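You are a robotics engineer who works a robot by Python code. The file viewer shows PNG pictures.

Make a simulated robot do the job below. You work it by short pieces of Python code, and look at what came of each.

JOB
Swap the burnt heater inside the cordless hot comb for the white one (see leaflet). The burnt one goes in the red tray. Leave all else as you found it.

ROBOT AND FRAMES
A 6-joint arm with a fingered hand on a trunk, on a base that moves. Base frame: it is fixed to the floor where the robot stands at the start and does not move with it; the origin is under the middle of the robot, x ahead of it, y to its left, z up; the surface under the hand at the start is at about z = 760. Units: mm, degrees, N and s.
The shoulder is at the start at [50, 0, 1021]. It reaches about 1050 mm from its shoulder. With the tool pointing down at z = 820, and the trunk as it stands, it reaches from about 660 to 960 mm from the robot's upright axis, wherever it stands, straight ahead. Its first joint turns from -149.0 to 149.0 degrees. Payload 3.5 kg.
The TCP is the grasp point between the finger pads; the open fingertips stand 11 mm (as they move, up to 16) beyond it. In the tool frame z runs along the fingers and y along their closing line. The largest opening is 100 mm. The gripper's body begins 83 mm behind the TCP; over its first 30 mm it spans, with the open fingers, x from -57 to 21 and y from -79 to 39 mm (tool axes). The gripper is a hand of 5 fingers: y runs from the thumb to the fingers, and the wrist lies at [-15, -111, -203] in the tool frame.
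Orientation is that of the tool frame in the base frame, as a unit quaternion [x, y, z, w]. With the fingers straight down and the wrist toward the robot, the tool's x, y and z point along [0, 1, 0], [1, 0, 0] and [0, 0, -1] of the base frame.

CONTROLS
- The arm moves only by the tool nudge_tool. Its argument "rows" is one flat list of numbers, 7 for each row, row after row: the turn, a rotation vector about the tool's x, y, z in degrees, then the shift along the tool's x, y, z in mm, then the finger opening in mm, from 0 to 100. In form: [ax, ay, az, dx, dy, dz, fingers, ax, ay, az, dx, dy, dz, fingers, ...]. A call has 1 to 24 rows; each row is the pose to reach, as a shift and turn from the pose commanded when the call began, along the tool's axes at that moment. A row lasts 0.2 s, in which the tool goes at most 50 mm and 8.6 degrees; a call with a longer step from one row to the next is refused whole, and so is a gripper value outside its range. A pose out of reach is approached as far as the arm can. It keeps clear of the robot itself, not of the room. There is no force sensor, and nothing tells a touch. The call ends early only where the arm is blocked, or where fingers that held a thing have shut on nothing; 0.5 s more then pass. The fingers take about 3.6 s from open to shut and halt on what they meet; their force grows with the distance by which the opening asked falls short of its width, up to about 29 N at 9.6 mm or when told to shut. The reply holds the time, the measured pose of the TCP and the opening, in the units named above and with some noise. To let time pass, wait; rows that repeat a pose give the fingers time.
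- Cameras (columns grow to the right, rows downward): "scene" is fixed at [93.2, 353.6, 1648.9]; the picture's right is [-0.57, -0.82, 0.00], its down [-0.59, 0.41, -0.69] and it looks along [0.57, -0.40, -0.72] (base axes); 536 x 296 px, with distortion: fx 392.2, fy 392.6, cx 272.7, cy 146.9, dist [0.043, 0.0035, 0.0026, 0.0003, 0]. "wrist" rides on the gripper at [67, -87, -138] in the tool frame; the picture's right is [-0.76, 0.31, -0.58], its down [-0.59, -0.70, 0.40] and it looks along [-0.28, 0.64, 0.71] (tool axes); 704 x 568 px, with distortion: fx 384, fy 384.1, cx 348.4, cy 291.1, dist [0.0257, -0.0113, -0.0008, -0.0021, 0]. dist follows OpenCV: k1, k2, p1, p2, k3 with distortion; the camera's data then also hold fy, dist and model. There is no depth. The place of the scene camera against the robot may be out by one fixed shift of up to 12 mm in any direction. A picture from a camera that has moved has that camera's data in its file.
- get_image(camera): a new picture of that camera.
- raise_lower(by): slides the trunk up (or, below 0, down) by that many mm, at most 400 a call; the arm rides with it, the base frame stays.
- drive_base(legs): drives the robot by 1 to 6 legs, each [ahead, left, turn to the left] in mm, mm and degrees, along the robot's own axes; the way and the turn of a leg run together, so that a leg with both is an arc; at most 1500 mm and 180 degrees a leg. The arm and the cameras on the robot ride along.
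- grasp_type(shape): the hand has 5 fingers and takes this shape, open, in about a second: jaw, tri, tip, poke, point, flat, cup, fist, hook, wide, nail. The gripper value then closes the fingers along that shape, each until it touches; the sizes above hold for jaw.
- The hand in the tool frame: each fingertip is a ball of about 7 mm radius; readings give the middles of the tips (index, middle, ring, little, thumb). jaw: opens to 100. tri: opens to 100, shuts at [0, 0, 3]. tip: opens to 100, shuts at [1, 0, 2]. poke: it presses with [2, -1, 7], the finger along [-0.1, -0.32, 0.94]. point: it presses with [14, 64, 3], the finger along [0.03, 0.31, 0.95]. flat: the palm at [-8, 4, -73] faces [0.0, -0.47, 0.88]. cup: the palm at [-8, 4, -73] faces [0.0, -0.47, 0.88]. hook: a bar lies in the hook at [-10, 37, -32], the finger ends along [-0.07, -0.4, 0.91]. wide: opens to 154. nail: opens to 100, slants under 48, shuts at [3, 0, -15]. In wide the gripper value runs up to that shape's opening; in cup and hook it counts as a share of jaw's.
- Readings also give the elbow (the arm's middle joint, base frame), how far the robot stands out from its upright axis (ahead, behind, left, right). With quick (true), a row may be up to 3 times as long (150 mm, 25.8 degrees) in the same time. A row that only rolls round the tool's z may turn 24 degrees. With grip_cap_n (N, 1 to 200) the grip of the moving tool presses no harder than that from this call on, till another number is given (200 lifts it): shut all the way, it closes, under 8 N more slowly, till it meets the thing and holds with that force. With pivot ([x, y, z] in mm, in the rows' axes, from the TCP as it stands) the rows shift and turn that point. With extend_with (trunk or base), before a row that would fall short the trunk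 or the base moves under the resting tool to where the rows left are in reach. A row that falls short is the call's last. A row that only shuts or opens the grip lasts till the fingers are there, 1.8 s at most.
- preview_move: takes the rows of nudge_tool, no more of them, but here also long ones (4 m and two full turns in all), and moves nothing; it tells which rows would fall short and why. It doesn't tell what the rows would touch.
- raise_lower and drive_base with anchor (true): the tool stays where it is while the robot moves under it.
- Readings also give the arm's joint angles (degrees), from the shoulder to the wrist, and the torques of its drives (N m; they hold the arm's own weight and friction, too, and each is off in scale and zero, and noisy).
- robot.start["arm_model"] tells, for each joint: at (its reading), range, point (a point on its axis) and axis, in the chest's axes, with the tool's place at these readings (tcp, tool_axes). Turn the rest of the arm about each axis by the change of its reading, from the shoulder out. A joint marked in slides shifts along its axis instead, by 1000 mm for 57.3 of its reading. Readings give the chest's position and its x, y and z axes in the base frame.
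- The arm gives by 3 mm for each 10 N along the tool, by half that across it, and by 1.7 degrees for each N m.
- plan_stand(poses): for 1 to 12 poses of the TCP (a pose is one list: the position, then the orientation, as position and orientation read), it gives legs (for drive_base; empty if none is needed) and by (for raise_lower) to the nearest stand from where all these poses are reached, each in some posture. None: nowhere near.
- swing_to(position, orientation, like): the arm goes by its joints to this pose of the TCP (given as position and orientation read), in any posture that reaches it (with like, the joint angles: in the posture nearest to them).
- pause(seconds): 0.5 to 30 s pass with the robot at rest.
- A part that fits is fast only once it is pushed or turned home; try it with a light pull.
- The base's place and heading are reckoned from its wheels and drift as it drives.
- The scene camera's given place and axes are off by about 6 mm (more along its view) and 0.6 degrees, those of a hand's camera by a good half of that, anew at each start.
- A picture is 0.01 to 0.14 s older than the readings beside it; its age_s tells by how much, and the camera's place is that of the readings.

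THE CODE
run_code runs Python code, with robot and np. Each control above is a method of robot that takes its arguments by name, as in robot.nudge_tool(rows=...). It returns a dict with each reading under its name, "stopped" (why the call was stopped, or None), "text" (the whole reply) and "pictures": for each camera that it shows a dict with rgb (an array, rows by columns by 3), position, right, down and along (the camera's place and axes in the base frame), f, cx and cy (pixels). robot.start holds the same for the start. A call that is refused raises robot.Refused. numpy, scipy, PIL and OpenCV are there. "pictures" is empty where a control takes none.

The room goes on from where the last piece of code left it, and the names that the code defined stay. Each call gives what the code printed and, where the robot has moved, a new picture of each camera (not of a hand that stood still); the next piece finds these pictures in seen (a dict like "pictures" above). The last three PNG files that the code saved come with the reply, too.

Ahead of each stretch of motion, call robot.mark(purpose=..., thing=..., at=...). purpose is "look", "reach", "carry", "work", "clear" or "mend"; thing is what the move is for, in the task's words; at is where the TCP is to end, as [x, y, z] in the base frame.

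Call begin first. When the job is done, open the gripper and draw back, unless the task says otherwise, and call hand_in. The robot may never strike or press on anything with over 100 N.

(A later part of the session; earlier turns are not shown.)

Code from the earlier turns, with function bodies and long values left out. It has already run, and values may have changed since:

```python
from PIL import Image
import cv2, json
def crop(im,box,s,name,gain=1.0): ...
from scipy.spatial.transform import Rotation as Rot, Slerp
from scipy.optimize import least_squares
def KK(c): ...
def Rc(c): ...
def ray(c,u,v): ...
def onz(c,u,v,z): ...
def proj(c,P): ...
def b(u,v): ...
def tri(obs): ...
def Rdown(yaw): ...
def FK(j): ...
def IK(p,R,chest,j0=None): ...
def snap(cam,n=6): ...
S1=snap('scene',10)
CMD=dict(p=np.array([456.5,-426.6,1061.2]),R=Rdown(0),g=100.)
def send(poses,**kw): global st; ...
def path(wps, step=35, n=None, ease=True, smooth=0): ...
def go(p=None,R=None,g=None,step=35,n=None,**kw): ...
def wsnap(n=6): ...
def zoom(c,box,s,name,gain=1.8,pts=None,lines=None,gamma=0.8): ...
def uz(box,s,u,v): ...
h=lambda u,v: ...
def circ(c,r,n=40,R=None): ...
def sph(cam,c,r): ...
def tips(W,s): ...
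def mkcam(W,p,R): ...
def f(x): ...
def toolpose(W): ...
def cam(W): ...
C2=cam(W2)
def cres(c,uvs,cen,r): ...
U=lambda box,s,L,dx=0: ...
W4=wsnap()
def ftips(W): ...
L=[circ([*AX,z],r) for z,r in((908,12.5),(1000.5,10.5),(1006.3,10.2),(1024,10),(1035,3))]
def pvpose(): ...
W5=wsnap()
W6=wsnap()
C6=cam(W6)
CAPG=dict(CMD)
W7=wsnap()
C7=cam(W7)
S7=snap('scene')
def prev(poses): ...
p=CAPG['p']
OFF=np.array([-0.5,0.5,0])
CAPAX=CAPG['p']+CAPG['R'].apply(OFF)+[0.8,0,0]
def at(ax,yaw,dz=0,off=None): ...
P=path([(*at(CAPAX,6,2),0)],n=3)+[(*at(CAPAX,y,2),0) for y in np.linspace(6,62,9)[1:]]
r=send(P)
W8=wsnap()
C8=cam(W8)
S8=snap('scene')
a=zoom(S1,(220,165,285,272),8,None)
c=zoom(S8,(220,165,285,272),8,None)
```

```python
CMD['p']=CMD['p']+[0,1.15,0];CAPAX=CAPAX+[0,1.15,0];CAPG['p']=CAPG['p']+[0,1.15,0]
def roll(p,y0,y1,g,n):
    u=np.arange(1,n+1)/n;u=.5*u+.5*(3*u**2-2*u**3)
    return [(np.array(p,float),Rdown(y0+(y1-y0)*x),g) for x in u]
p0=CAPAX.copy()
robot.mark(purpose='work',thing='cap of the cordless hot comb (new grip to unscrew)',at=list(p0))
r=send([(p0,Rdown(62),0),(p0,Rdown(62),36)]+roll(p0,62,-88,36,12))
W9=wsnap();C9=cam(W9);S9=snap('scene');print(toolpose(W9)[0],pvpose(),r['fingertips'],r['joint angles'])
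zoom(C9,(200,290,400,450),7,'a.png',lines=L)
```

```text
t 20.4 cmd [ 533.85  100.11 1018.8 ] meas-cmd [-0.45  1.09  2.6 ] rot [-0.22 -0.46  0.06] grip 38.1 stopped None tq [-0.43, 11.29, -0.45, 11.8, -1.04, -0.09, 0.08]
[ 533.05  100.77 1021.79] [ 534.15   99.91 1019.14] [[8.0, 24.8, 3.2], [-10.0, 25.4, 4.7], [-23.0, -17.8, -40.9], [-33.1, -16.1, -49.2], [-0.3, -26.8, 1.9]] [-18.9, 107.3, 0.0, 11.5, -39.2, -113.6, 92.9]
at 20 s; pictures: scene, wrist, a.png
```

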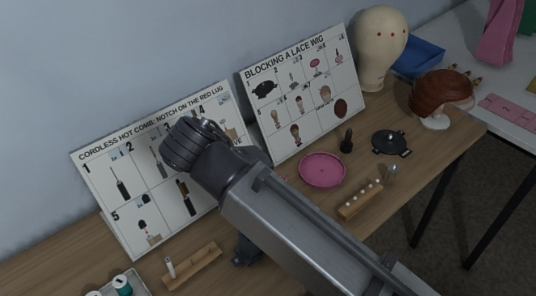

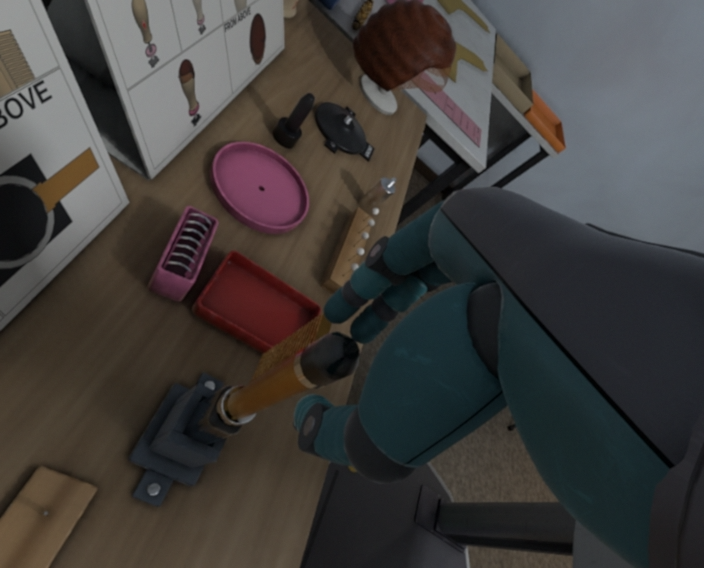

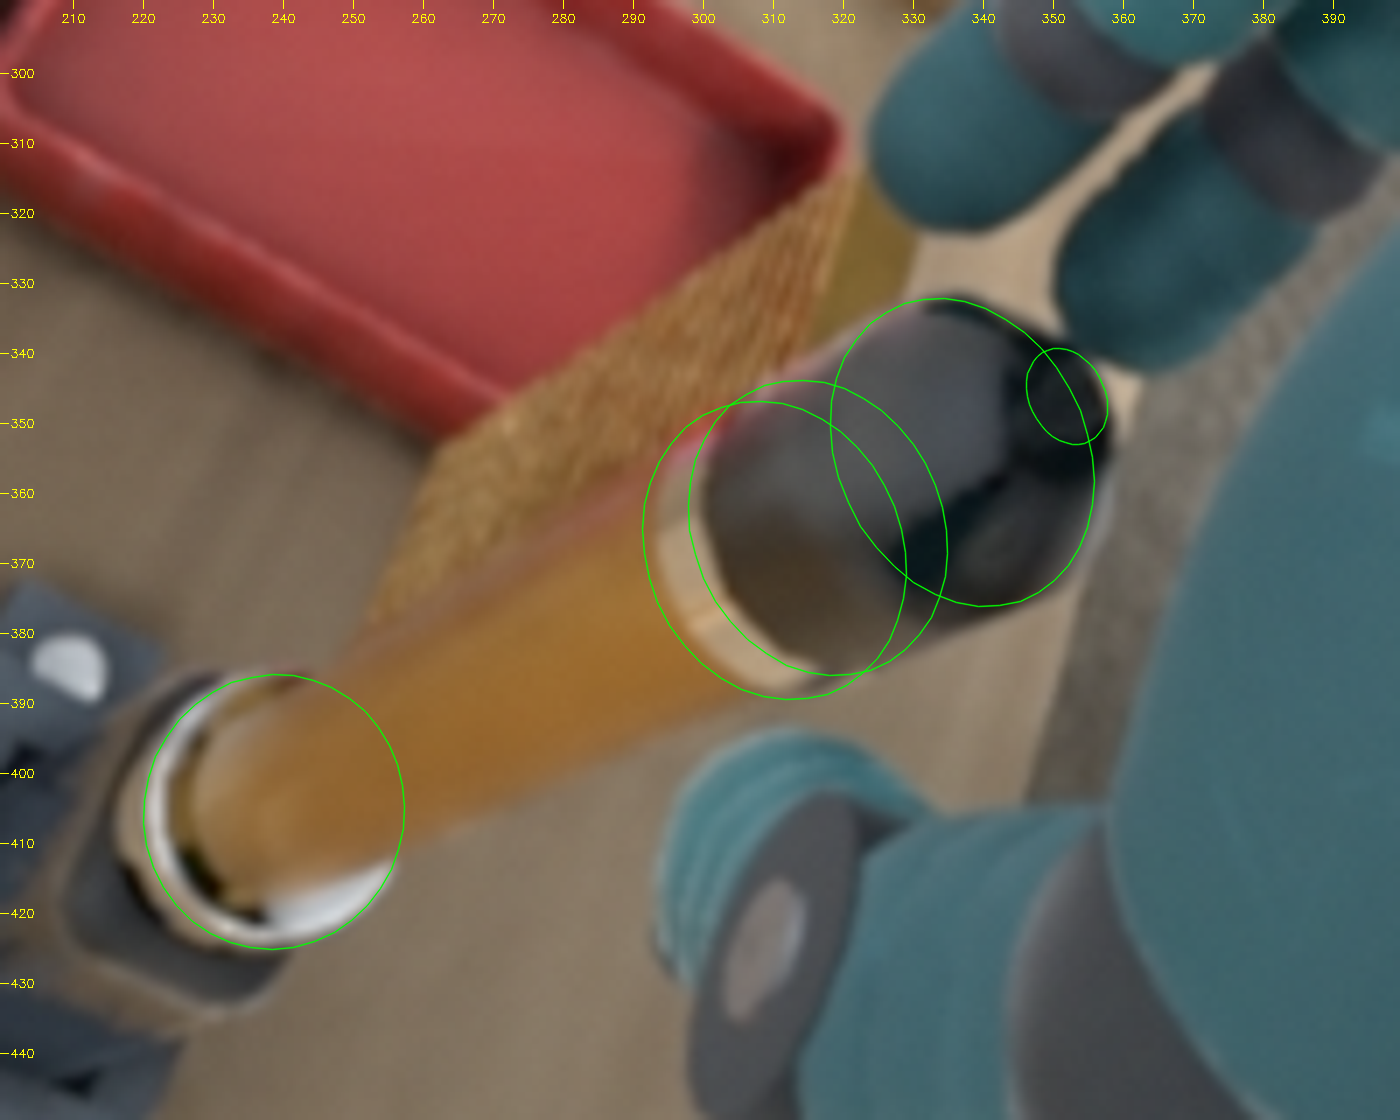

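```python
robot.mark(purpose='work',thing='cap of the cordless hot comb (unscrew)',at=list(p0+[0,0,3]))
r=send([(p0+[0,0,-1],Rdown(-88),0)])
W10=wsnap();C10=cam(W10);print(toolpose(W10)[0],r['fingertips'])
P=roll(p0,-88,62,0,19)
P=[(p+[0,0,min(3,i)],R,g) for i,(p,R,g) in enumerate(P)]
r=send(P)
W11=wsnap();C11=cam(W11);S11=snap('scene');print(toolpose(W11)[0],r['fingertips'],r['joint angles'])
a=zoom(C10,(270,310,380,410),7,None);c=zoom(C11,(270,310,380,410),7,None);Image.fromarray(np.hstack([a,c])).save('a.png')
a=zoom(S1,(220,165,285,272),8,None);c=zoom(S11,(220,165,285,272),8,None);Image.fromarray(np.hstack([a,c])).save('b.png')
```

```text
t 21.1 cmd [ 533.85  100.11 1017.8 ] meas-cmd [-0.35  1.59  0.6 ] rot [-0.11 -0.35  0.18] grip 23.2 stopped None tq [-0.02, 11.88, -0.15, 10.78, -0.99, -0.08, 0.08]
[ 533.09  100.16 1018.81] [[8.5, 20.3, 4.5], [-9.3, 18.3, 3.8], [-23.0, -17.8, -40.9], [-33.1, -16.1, -49.2], [0.3, -20.1, 3.0]]
t 25.6 cmd [ 533.85  100.11 1021.8 ] meas-cmd [-1.65  0.89 -2.3 ] rot [-0.17 -0.19  0.09] grip 10.0 stopped None tq [0.3, 13.46, -0.75, 12.97, 1.43, 0.68, 0.11]
[ 533.37  100.94 1020.61] [[8.9, 10.4, 3.3], [-7.5, 11.7, 2.8], [-22.6, -19.4, -55.1], [-32.2, -17.5, -62.5], [0.3, -15.2, 2.9]] [0.6, 108.9, 0.0, 8.5, 32.2, -89.7, -57.3]
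at 26 s; pictures: scene, wrist, a.png, b.png
```

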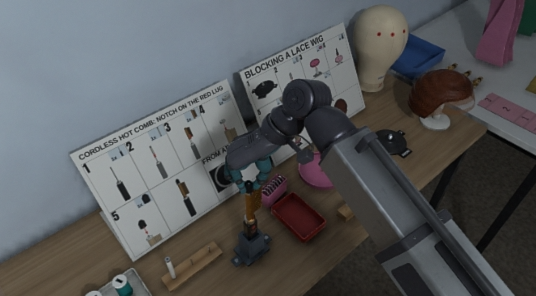

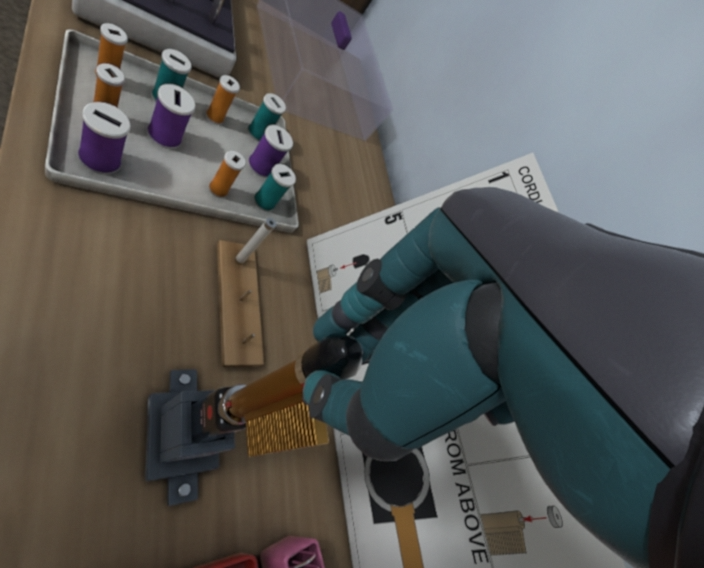

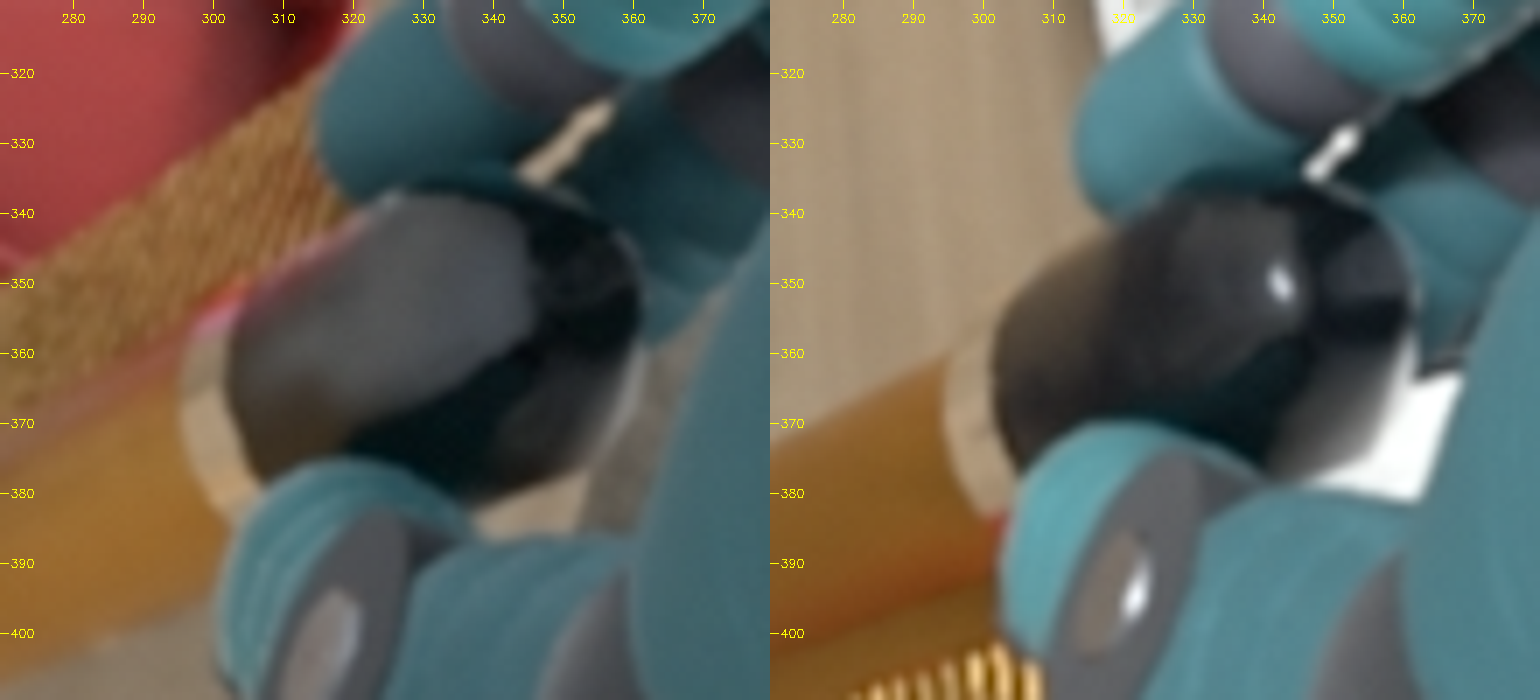

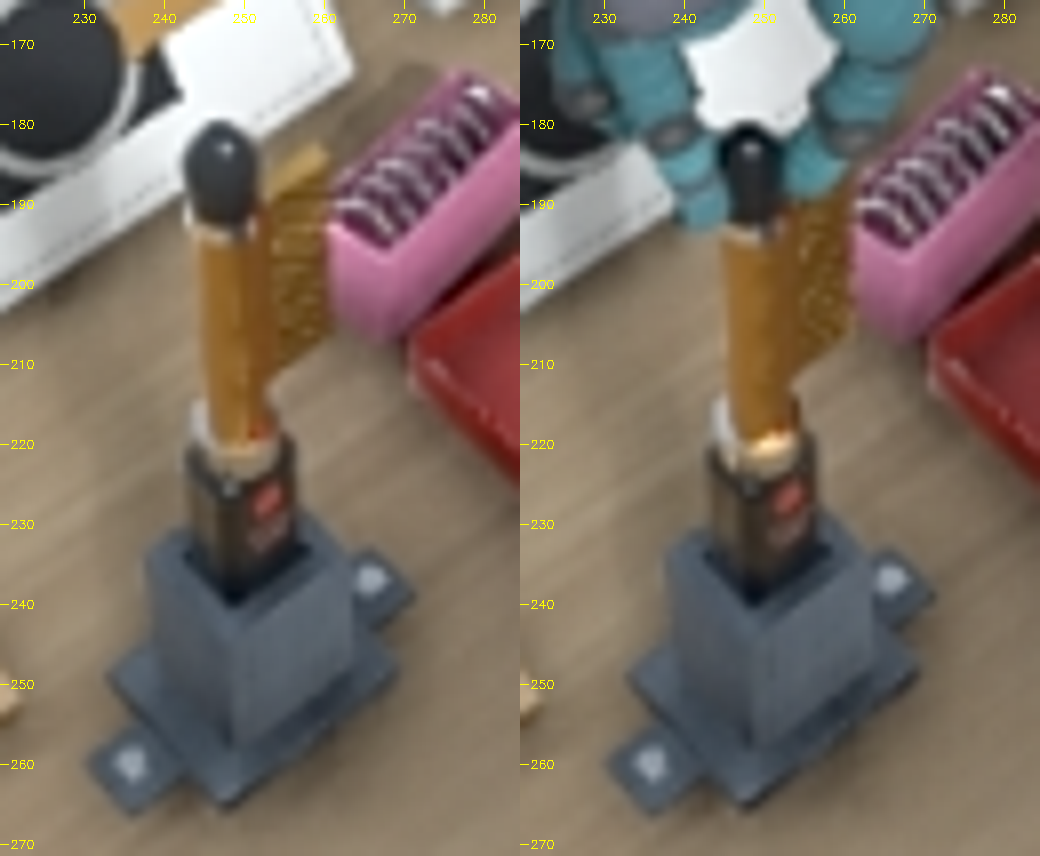

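```python
robot.mark(purpose='work',thing='cap of the cordless hot comb (light pull)',at=list(p0+[0,0,9]))
r=go(p0+[0,0,9],None,0,n=2)
W12=wsnap();C12=cam(W12);S12=snap('scene');print(toolpose(W12)[0],r['fingertips'],r['joint angles'])
a=zoom(C11,(200,310,380,440),5,None);c=zoom(C12,(200,310,380,440),5,None);Image.fromarray(np.hstack([a,c])).save('a.png')
a=zoom(S1,(220,165,285,272),8,None);c=zoom(S12,(220,165,285,272),8,None);Image.fromarray(np.hstack([a,c])).save('b.png')
```

```text
t 26.5 cmd [ 533.85  100.11 1027.8 ] meas-cmd [0.75 0.99 0.9 ] rot [-0.17 -0.19 -0.02] grip 9.9 stopped None tq [-1.2, 12.58, -0.06, 13.96, 1.48, 0.67, -0.04]
[ 534.65  101.67 1029.1 ] [[8.9, 10.4, 3.3], [-7.5, 11.7, 2.8], [-22.6, -19.4, -55.1], [-32.2, -17.5, -62.5], [0.3, -15.2, 2.9]] [0.6, 109.5, 0.0, 8.7, 32.1, -90.2, -56.8]
at 26 s; pictures: scene, wrist, a.png, b.png
```

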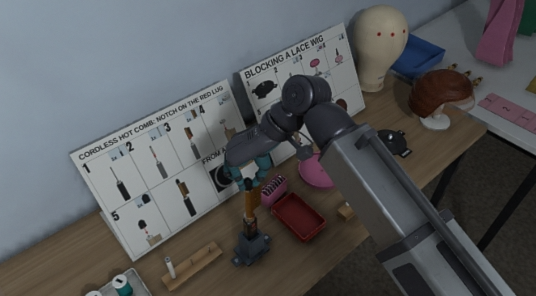

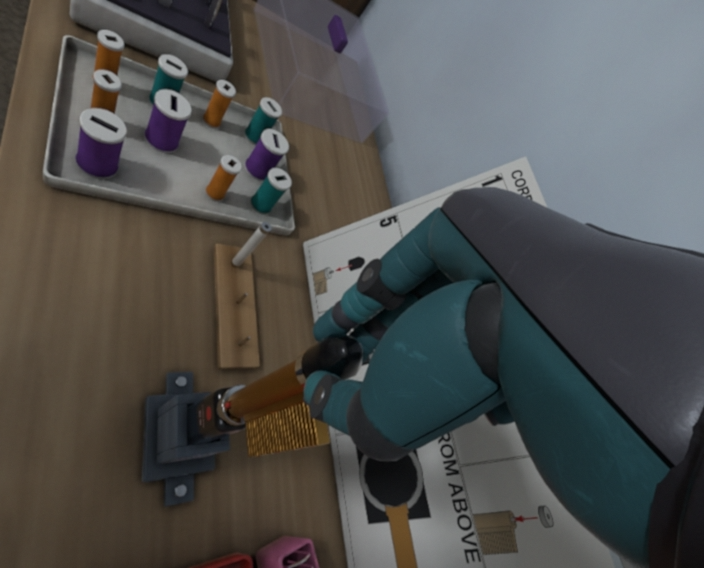

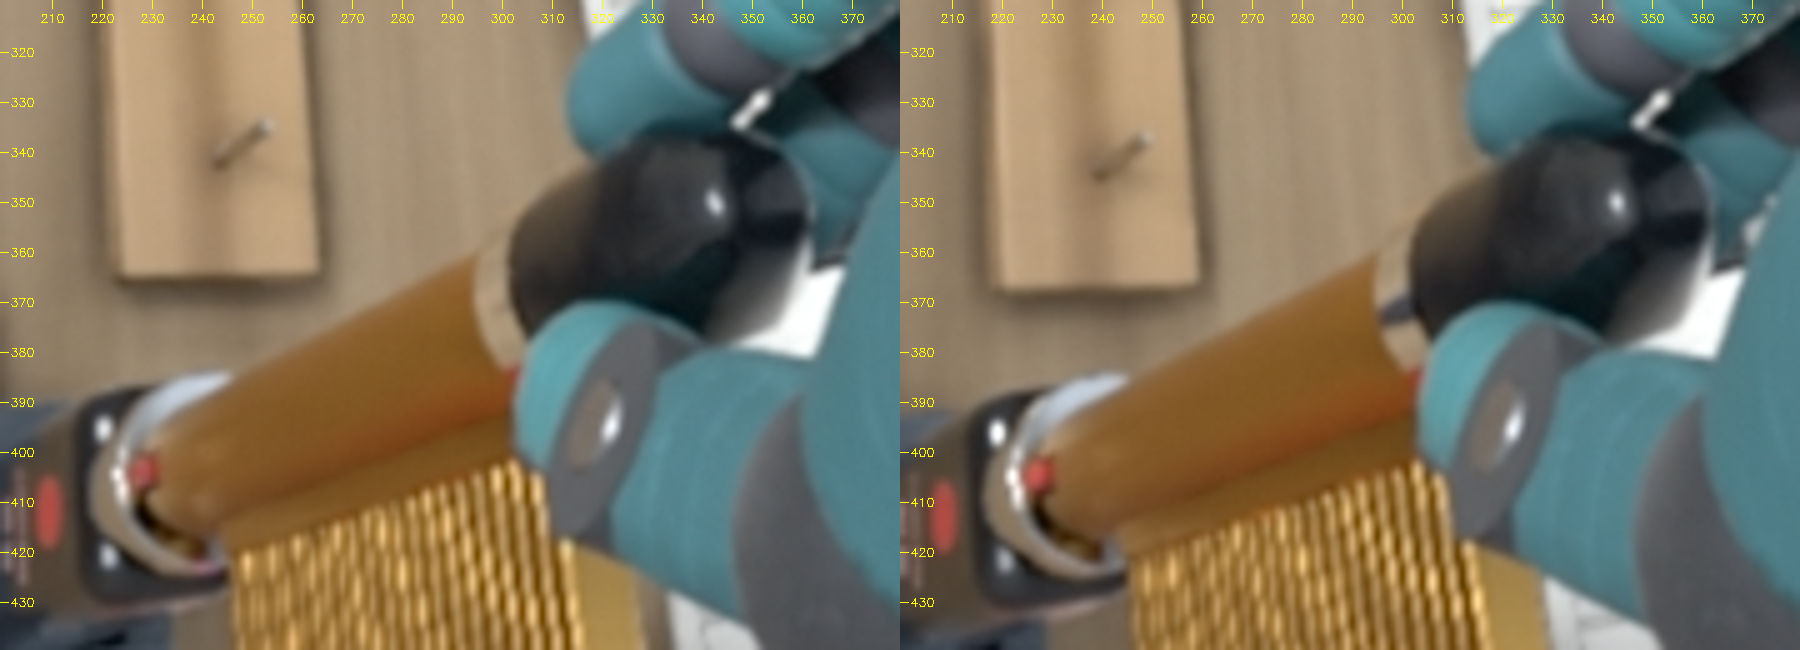

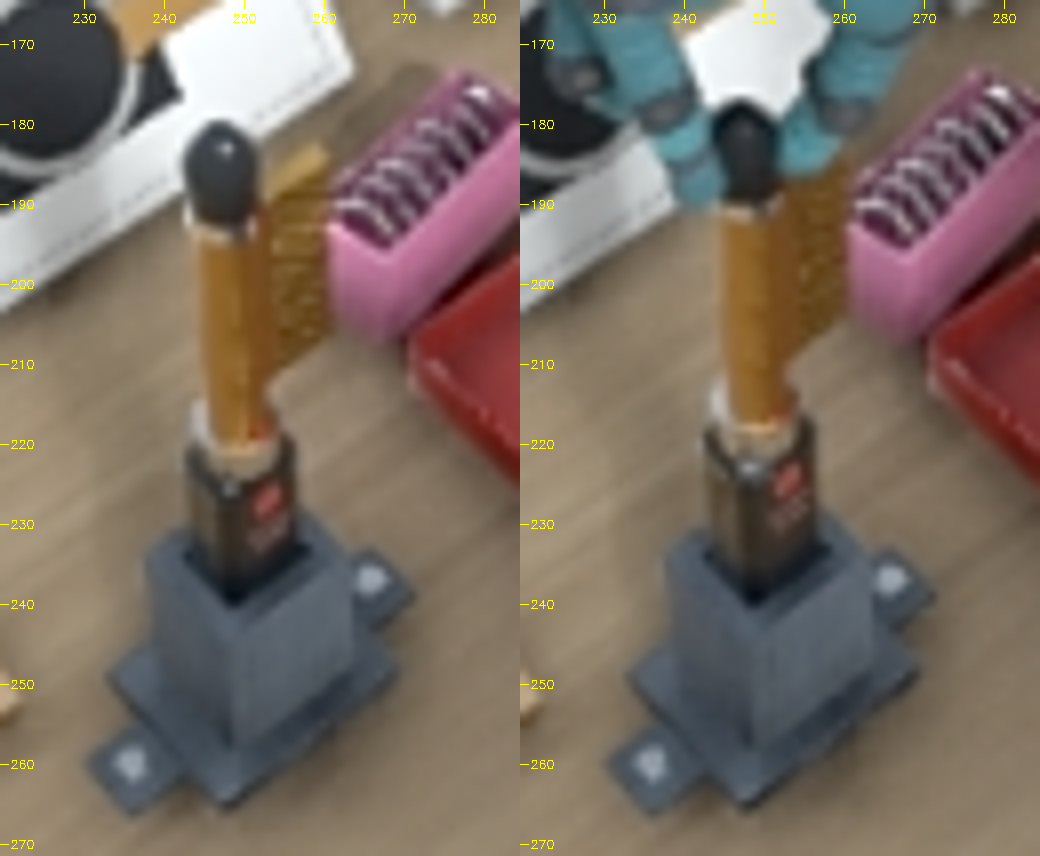

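```python
from scipy.ndimage import map_coordinates, gaussian_filter1d
def prof(W,p,d,t,w=1.5):
    d=np.array(d,float);d/=np.linalg.norm(d);n=np.array([-d[1],d[0]])
    out=0
    for o in np.linspace(-w,w,5):
        X=np.array(p)+o*n+t[:,None]*d
        out=out+np.stack([map_coordinates(W['rgb'][...,k],[X[:,1],X[:,0]],order=3) for k in range(3)],1)/5
    return out
t=np.arange(-12,12,.05)
for n,W,p in(('W5',W5,(301.5,362)),('W6',W6,(301,363)),('W7',W7,(302,364)),('W8',W8,(302,364)),('W10',W10,(299,366)),('W11',W11,(298,365)),('W12',W12,(298,365))):
    res=[]
    for dy in(-3,0,2):
        P=prof(W,np.array(p)+[0,dy],(0.88,-0.47),t,1);P=(P/255)**2.2
        g1=np.gradient(gaussian_filter1d(P[:,2],10));g2=-np.gradient(gaussian_filter1d(P[:,2],10))
        res.append((round(t[g1.argmax()],2),round(t[g2.argmax()]-t[g1.argmax()],2)))
    print(n,np.array(res).ravel())
Image.fromarray(np.vstack([np.hstack([zoom(W,(285,325,370,395),8,None,gain=2.5) for W in ws]) for ws in((W7,W8),(W10,W12))])).save('a.png')
zoom(W8,(430,480,590,568),8,'b.png',gain=1.3)
zoom(W12,(130,365,260,510),8,'c.png',gain=2.5)
```

```text
W5 [-4.1   7.25 -4.25  6.95 -4.    7.2 ]
W6 [-3.95  6.8  -4.2   6.85 -4.1   7.25]
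W7 [-3.8   7.05 -3.7   7.   -3.7   6.9 ]
W8 [-3.75  7.05 -3.95  6.95 -3.8   6.95]
W10 [-3.95  6.75 -4.05  6.25 -3.8   6.35]
W11 [-3.9   6.8  -3.85  6.95 -3.8   6.7 ]
W12 [-3.55  6.65 -3.85  6.85 -3.65  6.7 ]
at 26 s; pictures: a.png, b.png, c.png
```

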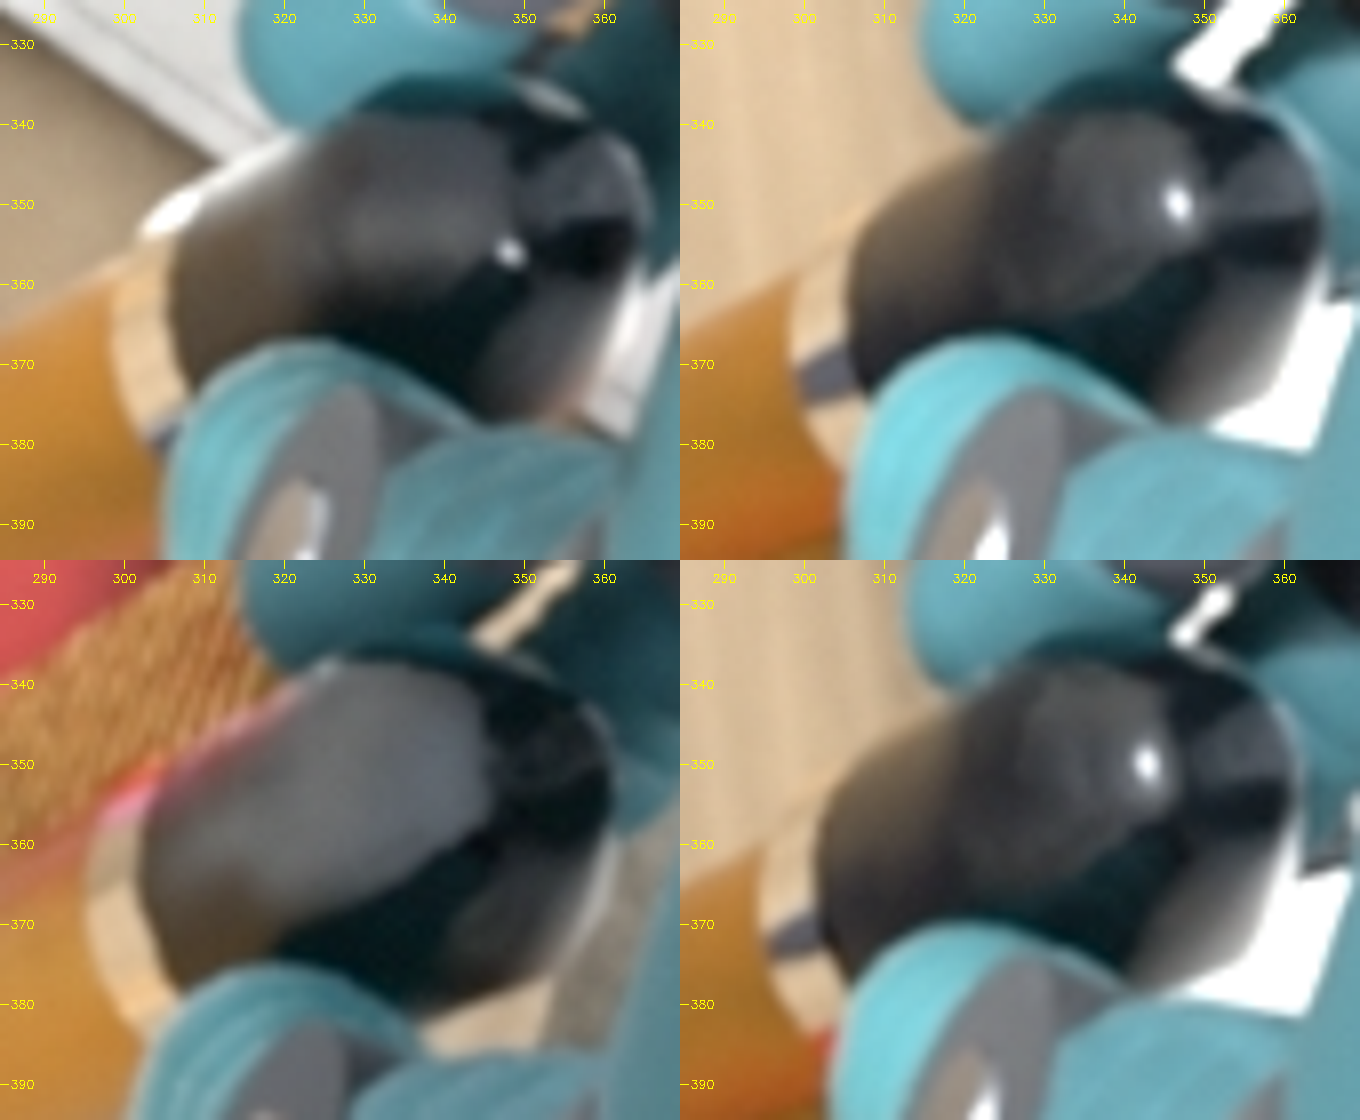

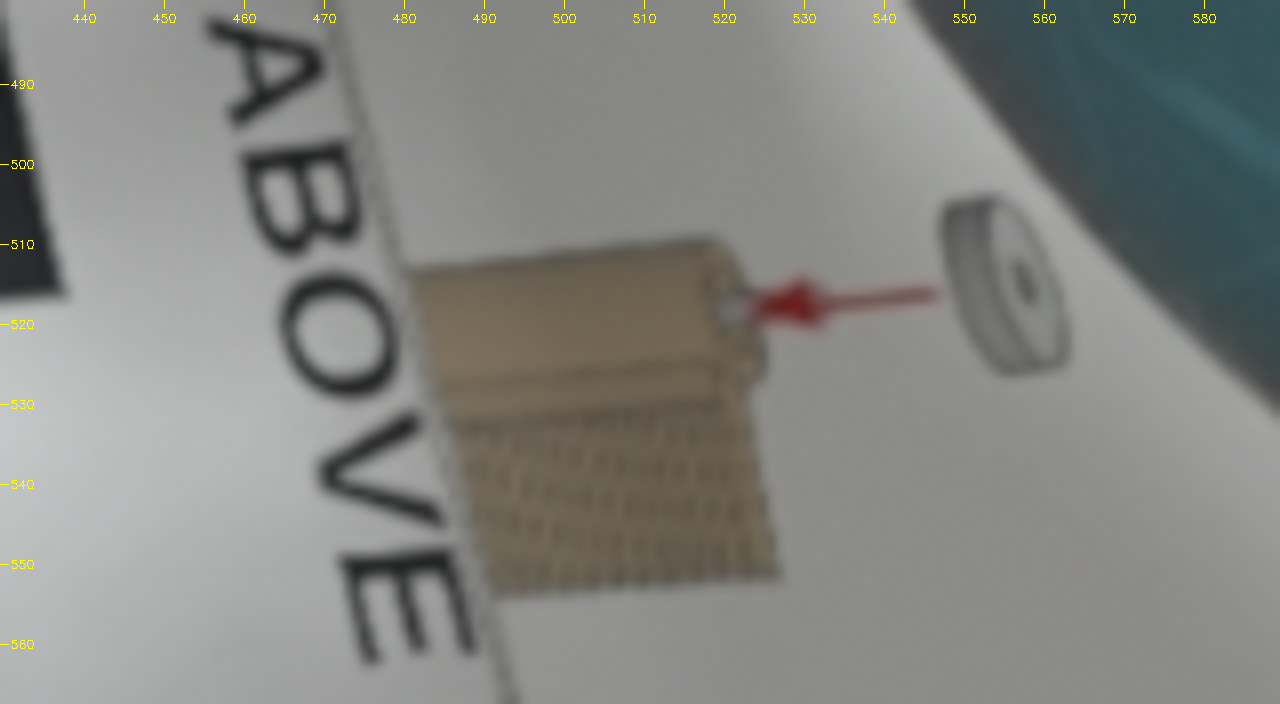

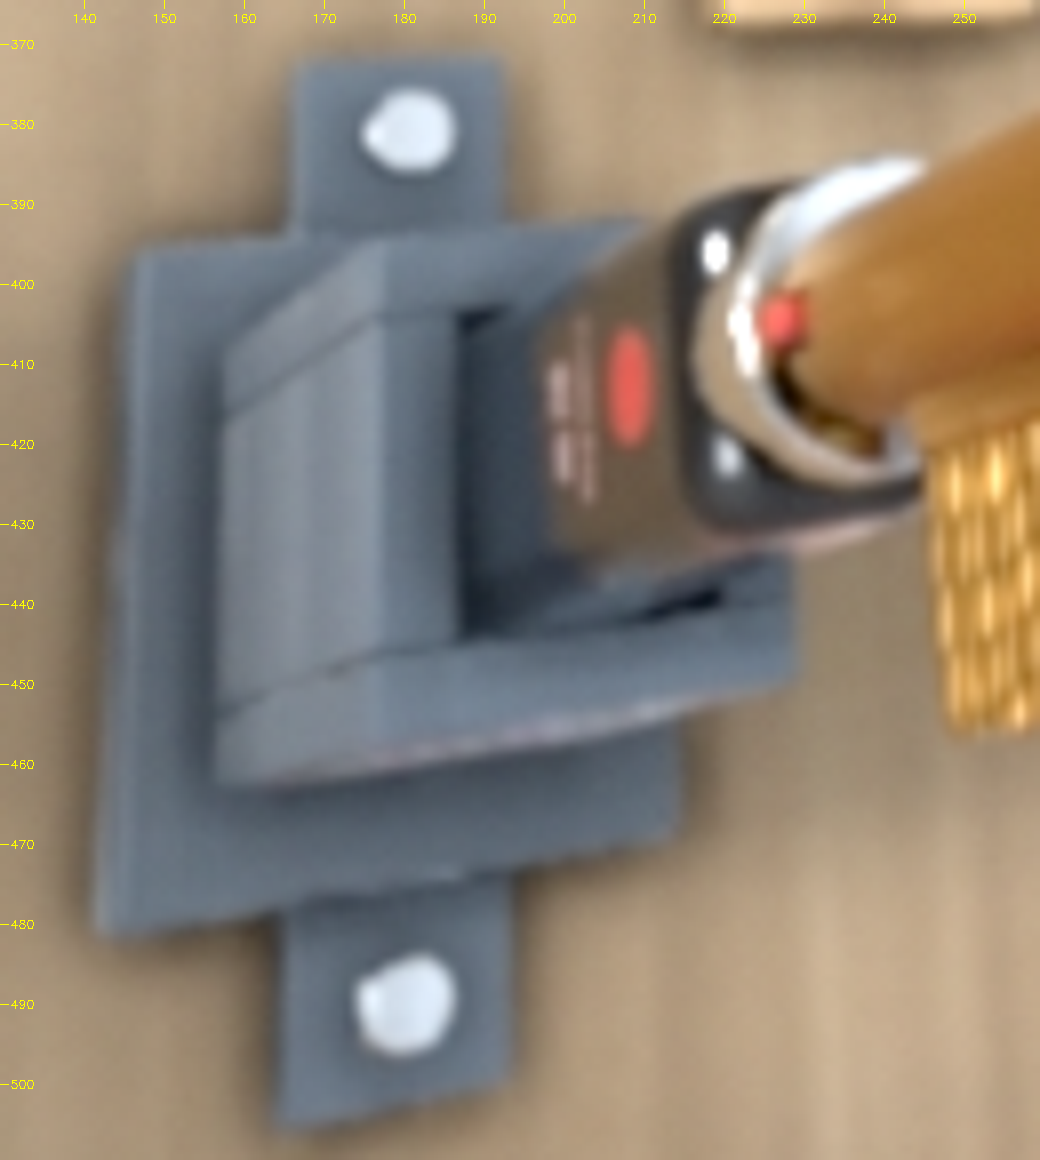

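```python
def gray(W): return W['rgb'].mean(2)
def shift(A,B,box,s0,ch=None):
    x0,y0,x1,y1=box;yy,xx=np.mgrid[y0:y1,x0:x1];a=gray(A)[y0:y1,x0:x1].ravel();gb=gray(B)
    s=least_squares(lambda x:map_coordinates(gb,[yy.ravel()+x[1],xx.ravel()+x[0]],order=3)*x[2]+x[3]-a,[*s0,1,0],diff_step=1e-3);return s.x[:2],np.std(s.fun)
for n,bx in dict(highlight=(341,344,352,356),tip=(355,342,368,358),capband=(316,348,330,362),ringbot=(295,358,302,368),ringtop=(302,356,309,367),lug=(225,399,236,410),logo=(205,404,216,422)).items():
    print(n,shift(W8,W12,bx,(-3.5,1)),shift(W8,W11,bx,(-3.5,1)))
t=np.arange(-10,90,.05)
for n,W,p in(('W4',W4,(305,371)),('W5',W5,(298,367)),('W6',W6,(297.5,368)),('W7',W7,(298.5,369)),('W8',W8,(298.5,368)),('W9',W9,(293,370)),('W10',W10,(295.5,370)),('W11',W11,(294.5,369)),('W12',W12,(294.5,369))):
    P=prof(W,p,(0.93,-0.37),t,.7);g=np.gradient(gaussian_filter1d(P,10,axis=0),axis=0);m=np.linalg.norm(g,axis=1)
    i=m[t<4].argmax();k=np.where((t>58)&(t<76))[0]
    from scipy.signal import find_peaks
    pk=k[find_peaks(m[k],height=m[k].max()*.3)[0]];print(n,round(t[i],2),t[pk]-t[i])
Image.fromarray(np.hstack([zoom(W,(235,172,262,200),22,None,gain=2) for W in (S1,S8,S12)])).save('a.png')
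```

```text
highlight (array([-3.86,  0.12]), np.float64(2.4746849146688006)) (array([-4.27,  0.2 ]), np.float64(2.6862261288343414))
tip (array([-3.58,  0.48]), np.float64(3.5260070418697897)) (array([-3.74,  0.45]), np.float64(4.175936412402422))
capband (array([-4.25,  0.31]), np.float64(0.5263638475711467)) (array([-4.29,  0.56]), np.float64(0.5542123504205544))
ringbot (array([-3.9 ,  1.25]), np.float64(0.8152915960056888)) (array([-3.97,  1.59]), np.float64(1.349181920050559))
ringtop (array([-4.  ,  0.78]), np.float64(0.9787813113974945)) (array([-4.08,  0.07]), np.float64(1.382795871370114))
lug (array([-2.41, -0.29]), np.float64(5.30334229311108)) (array([-1.44, -1.12]), np.float64(5.461703589504685))
logo (array([-2.11, -0.44]), np.float64(2.145209160060094)) (array([-1.06, -1.36]), np.float64(1.7052223856906736))
W4 -0.2 [68.3]
W5 -0.1 [67.6  69.85]
W6 -0.3 [67.55 70.05]
W7 0.15 [67.25 69.75]
W8 -0.2 [68.15 70.95]
W9 0.8 [68.  72.3]
W10 -0.1 [67.65 69.85]
W11 -0.15 [68.95 71.4 ]
W12 -0.1 [69.  71.3]
at 26 s; pictures: a.png
```

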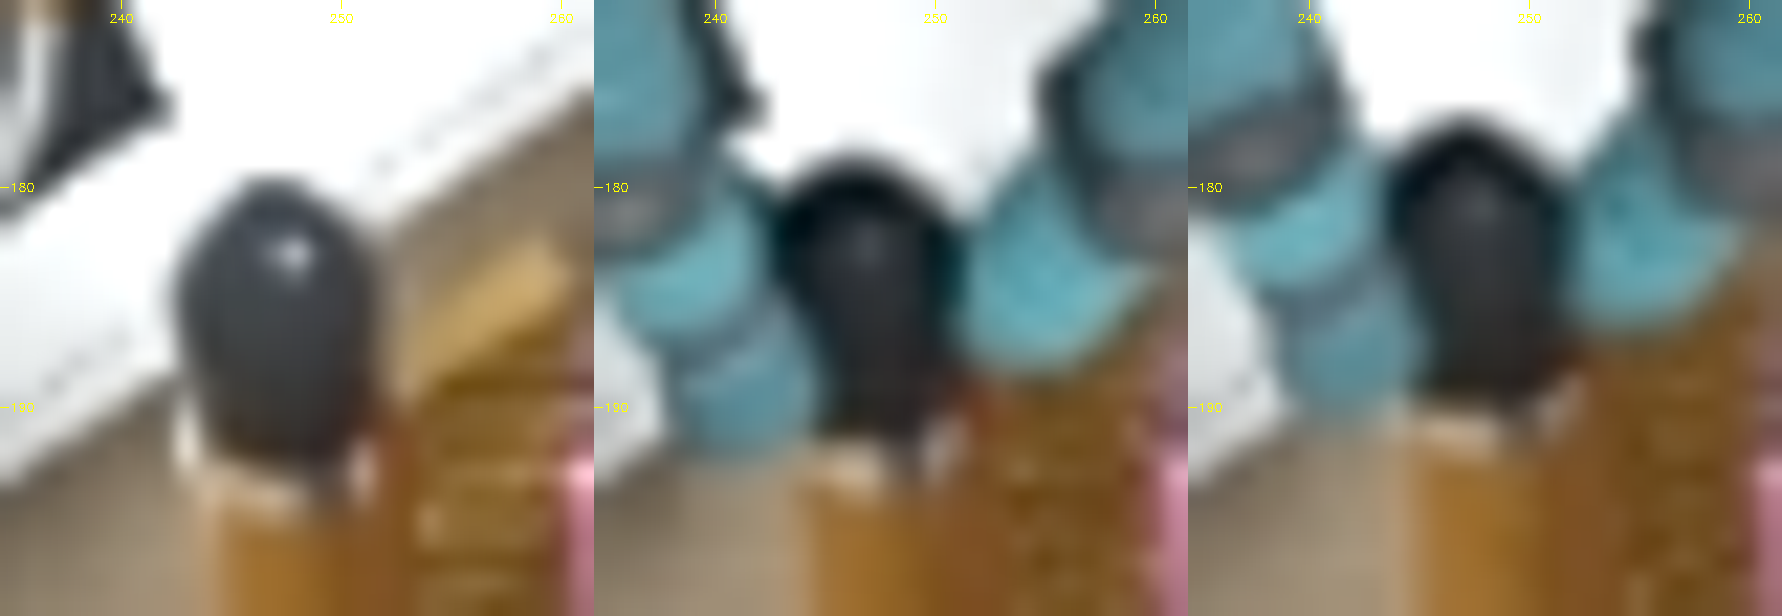

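```python
def rect(c,z,cen,half,s=8,gain=2.2):
    xs=cen[0]+half-np.arange(2*half*s)/s;ys=cen[1]+half-np.arange(2*half*s)/s
    X,Y=np.meshgrid(xs,ys,indexing='ij');P=np.c_[X.ravel(),Y.ravel(),np.full(X.size,z)]
    uv=proj(c,P).reshape(X.shape+(2,)).astype(np.float32)
    im=cv2.remap(c['rgb'].astype(np.float32),uv[...,0],uv[...,1],cv2.INTER_CUBIC)
    return np.clip(255*(np.clip(im,0,999)*gain/255)**.8,0,255).astype(np.uint8)
def model(ax,yaw,dz=0):
    R=Rot.from_euler('z',yaw,degrees=True);o=np.array([ax[0],ax[1],dz]);M=[]
    for z in(1000,921): M.append(o+R.apply([[-2.7,-10,z],[-2.7,-31,z],[2.7,-31,z],[2.7,-10,z]]))
    M+= [circ(o+[0,0,z],r) for z,r in((908,12.5),(1000,10.3))]
    return M
Image.fromarray(np.vstack([np.hstack([rect(c,921+dz,(535,90),35,9) for c,dz in ws]) for ws in(((C2,0),(C6,0),(C7,19)),((C8,3),(C11,1),(C12,9)))])).save('a.png')
Image.fromarray(np.hstack([rect(c,898+dz,(535,100),30,10) for c,dz in ((C6,0),(C8,3),(C11,1))])).save('b.png')
```

```text
at 26 s; pictures: a.png, b.png
```

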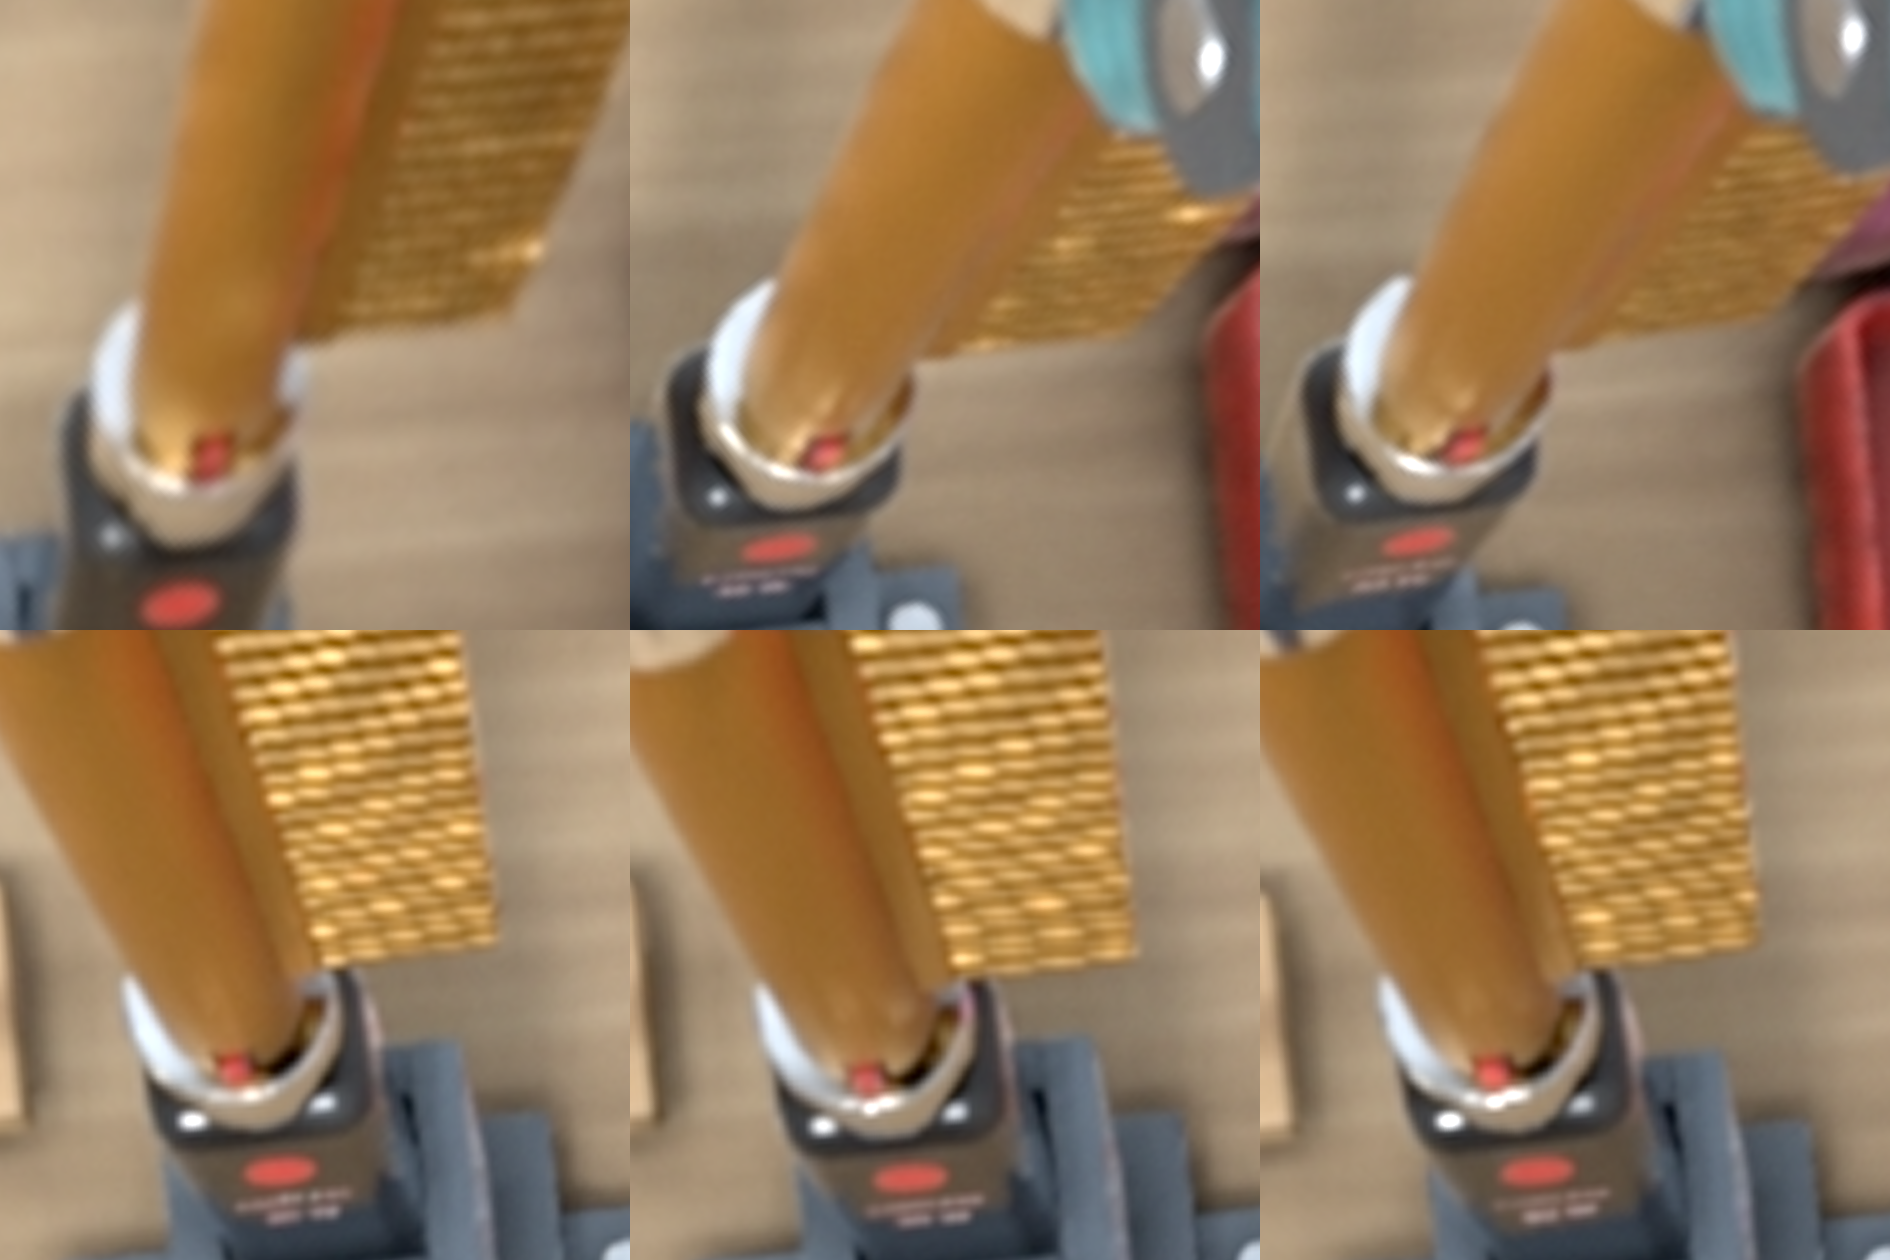

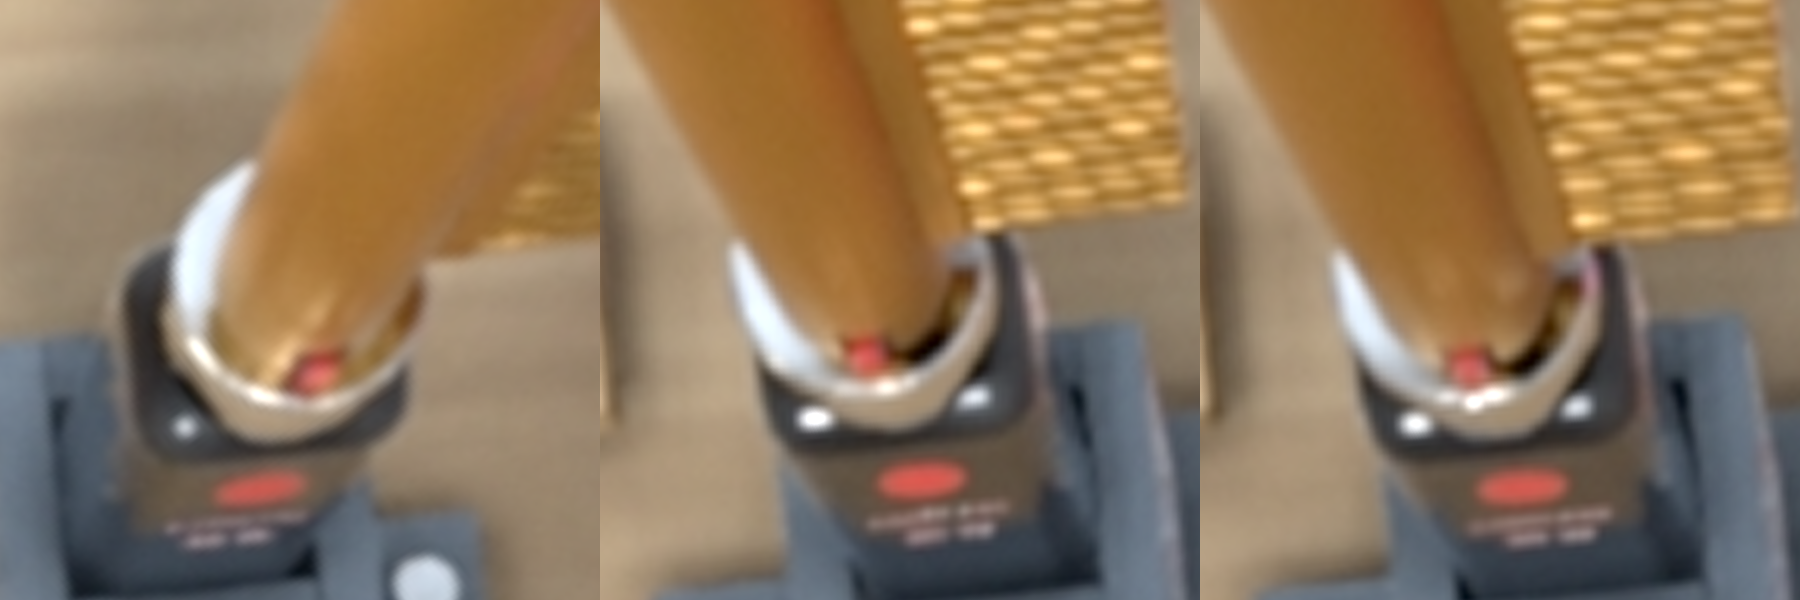

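```python
robot.mark(purpose='work',thing='cap of the cordless hot comb (new grip to unscrew)',at=list(p0))
r=send([(p0+[0,0,3],Rdown(62),0),(p0,Rdown(62),0),(p0,Rdown(62),32)]+roll(p0+[0,0,-1],62,-88,32,12))
W13=wsnap();C13=cam(W13);print(toolpose(W13)[0],r['fingertips'],r['joint angles'])
Image.fromarray(np.hstack([zoom(W,(280,320,370,400),10,None,gain=2.5) for W in (W9,W13)])).save('a.png')
for n,bx in dict(tip=(340,338,362,362),cone=(322,335,345,370),ringbot=(290,358,297,378),ring=(291,360,312,388),lug=(215,390,232,420)).items():
    print(n,shift(W9,W13,bx,(.5,.5)))
```

```text
t 30.9 cmd [ 533.85  100.11 1017.8 ] meas-cmd [-0.15  0.19  0.6 ] rot [-0.11 -0.23  0.06] grip 32.2 stopped None tq [0.67, 12.34, -0.63, 9.97, -1.01, -0.07, -0.13]
[ 533.29  100.11 1018.31] [[8.8, 23.2, 3.9], [-9.1, 22.2, 3.7], [-22.5, -17.4, -40.9], [-32.4, -16.2, -48.7], [-0.4, -23.0, 2.8]] [-18.8, 107.1, 0.0, 11.5, -39.2, -113.4, 92.8]
tip (array([4.03, 1.37]), np.float64(6.577200655028772))
cone (array([3.62, 1.47]), np.float64(1.6984442412838472))
ringbot (array([2.84, 0.79]), np.float64(1.3703895221330462))
ring (array([2.91, 1.47]), np.float64(2.9615653163002857))
lug (array([1.02, 1.44]), np.float64(4.096253257890035))
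at 31 s; pictures: scene, wrist, a.png
```

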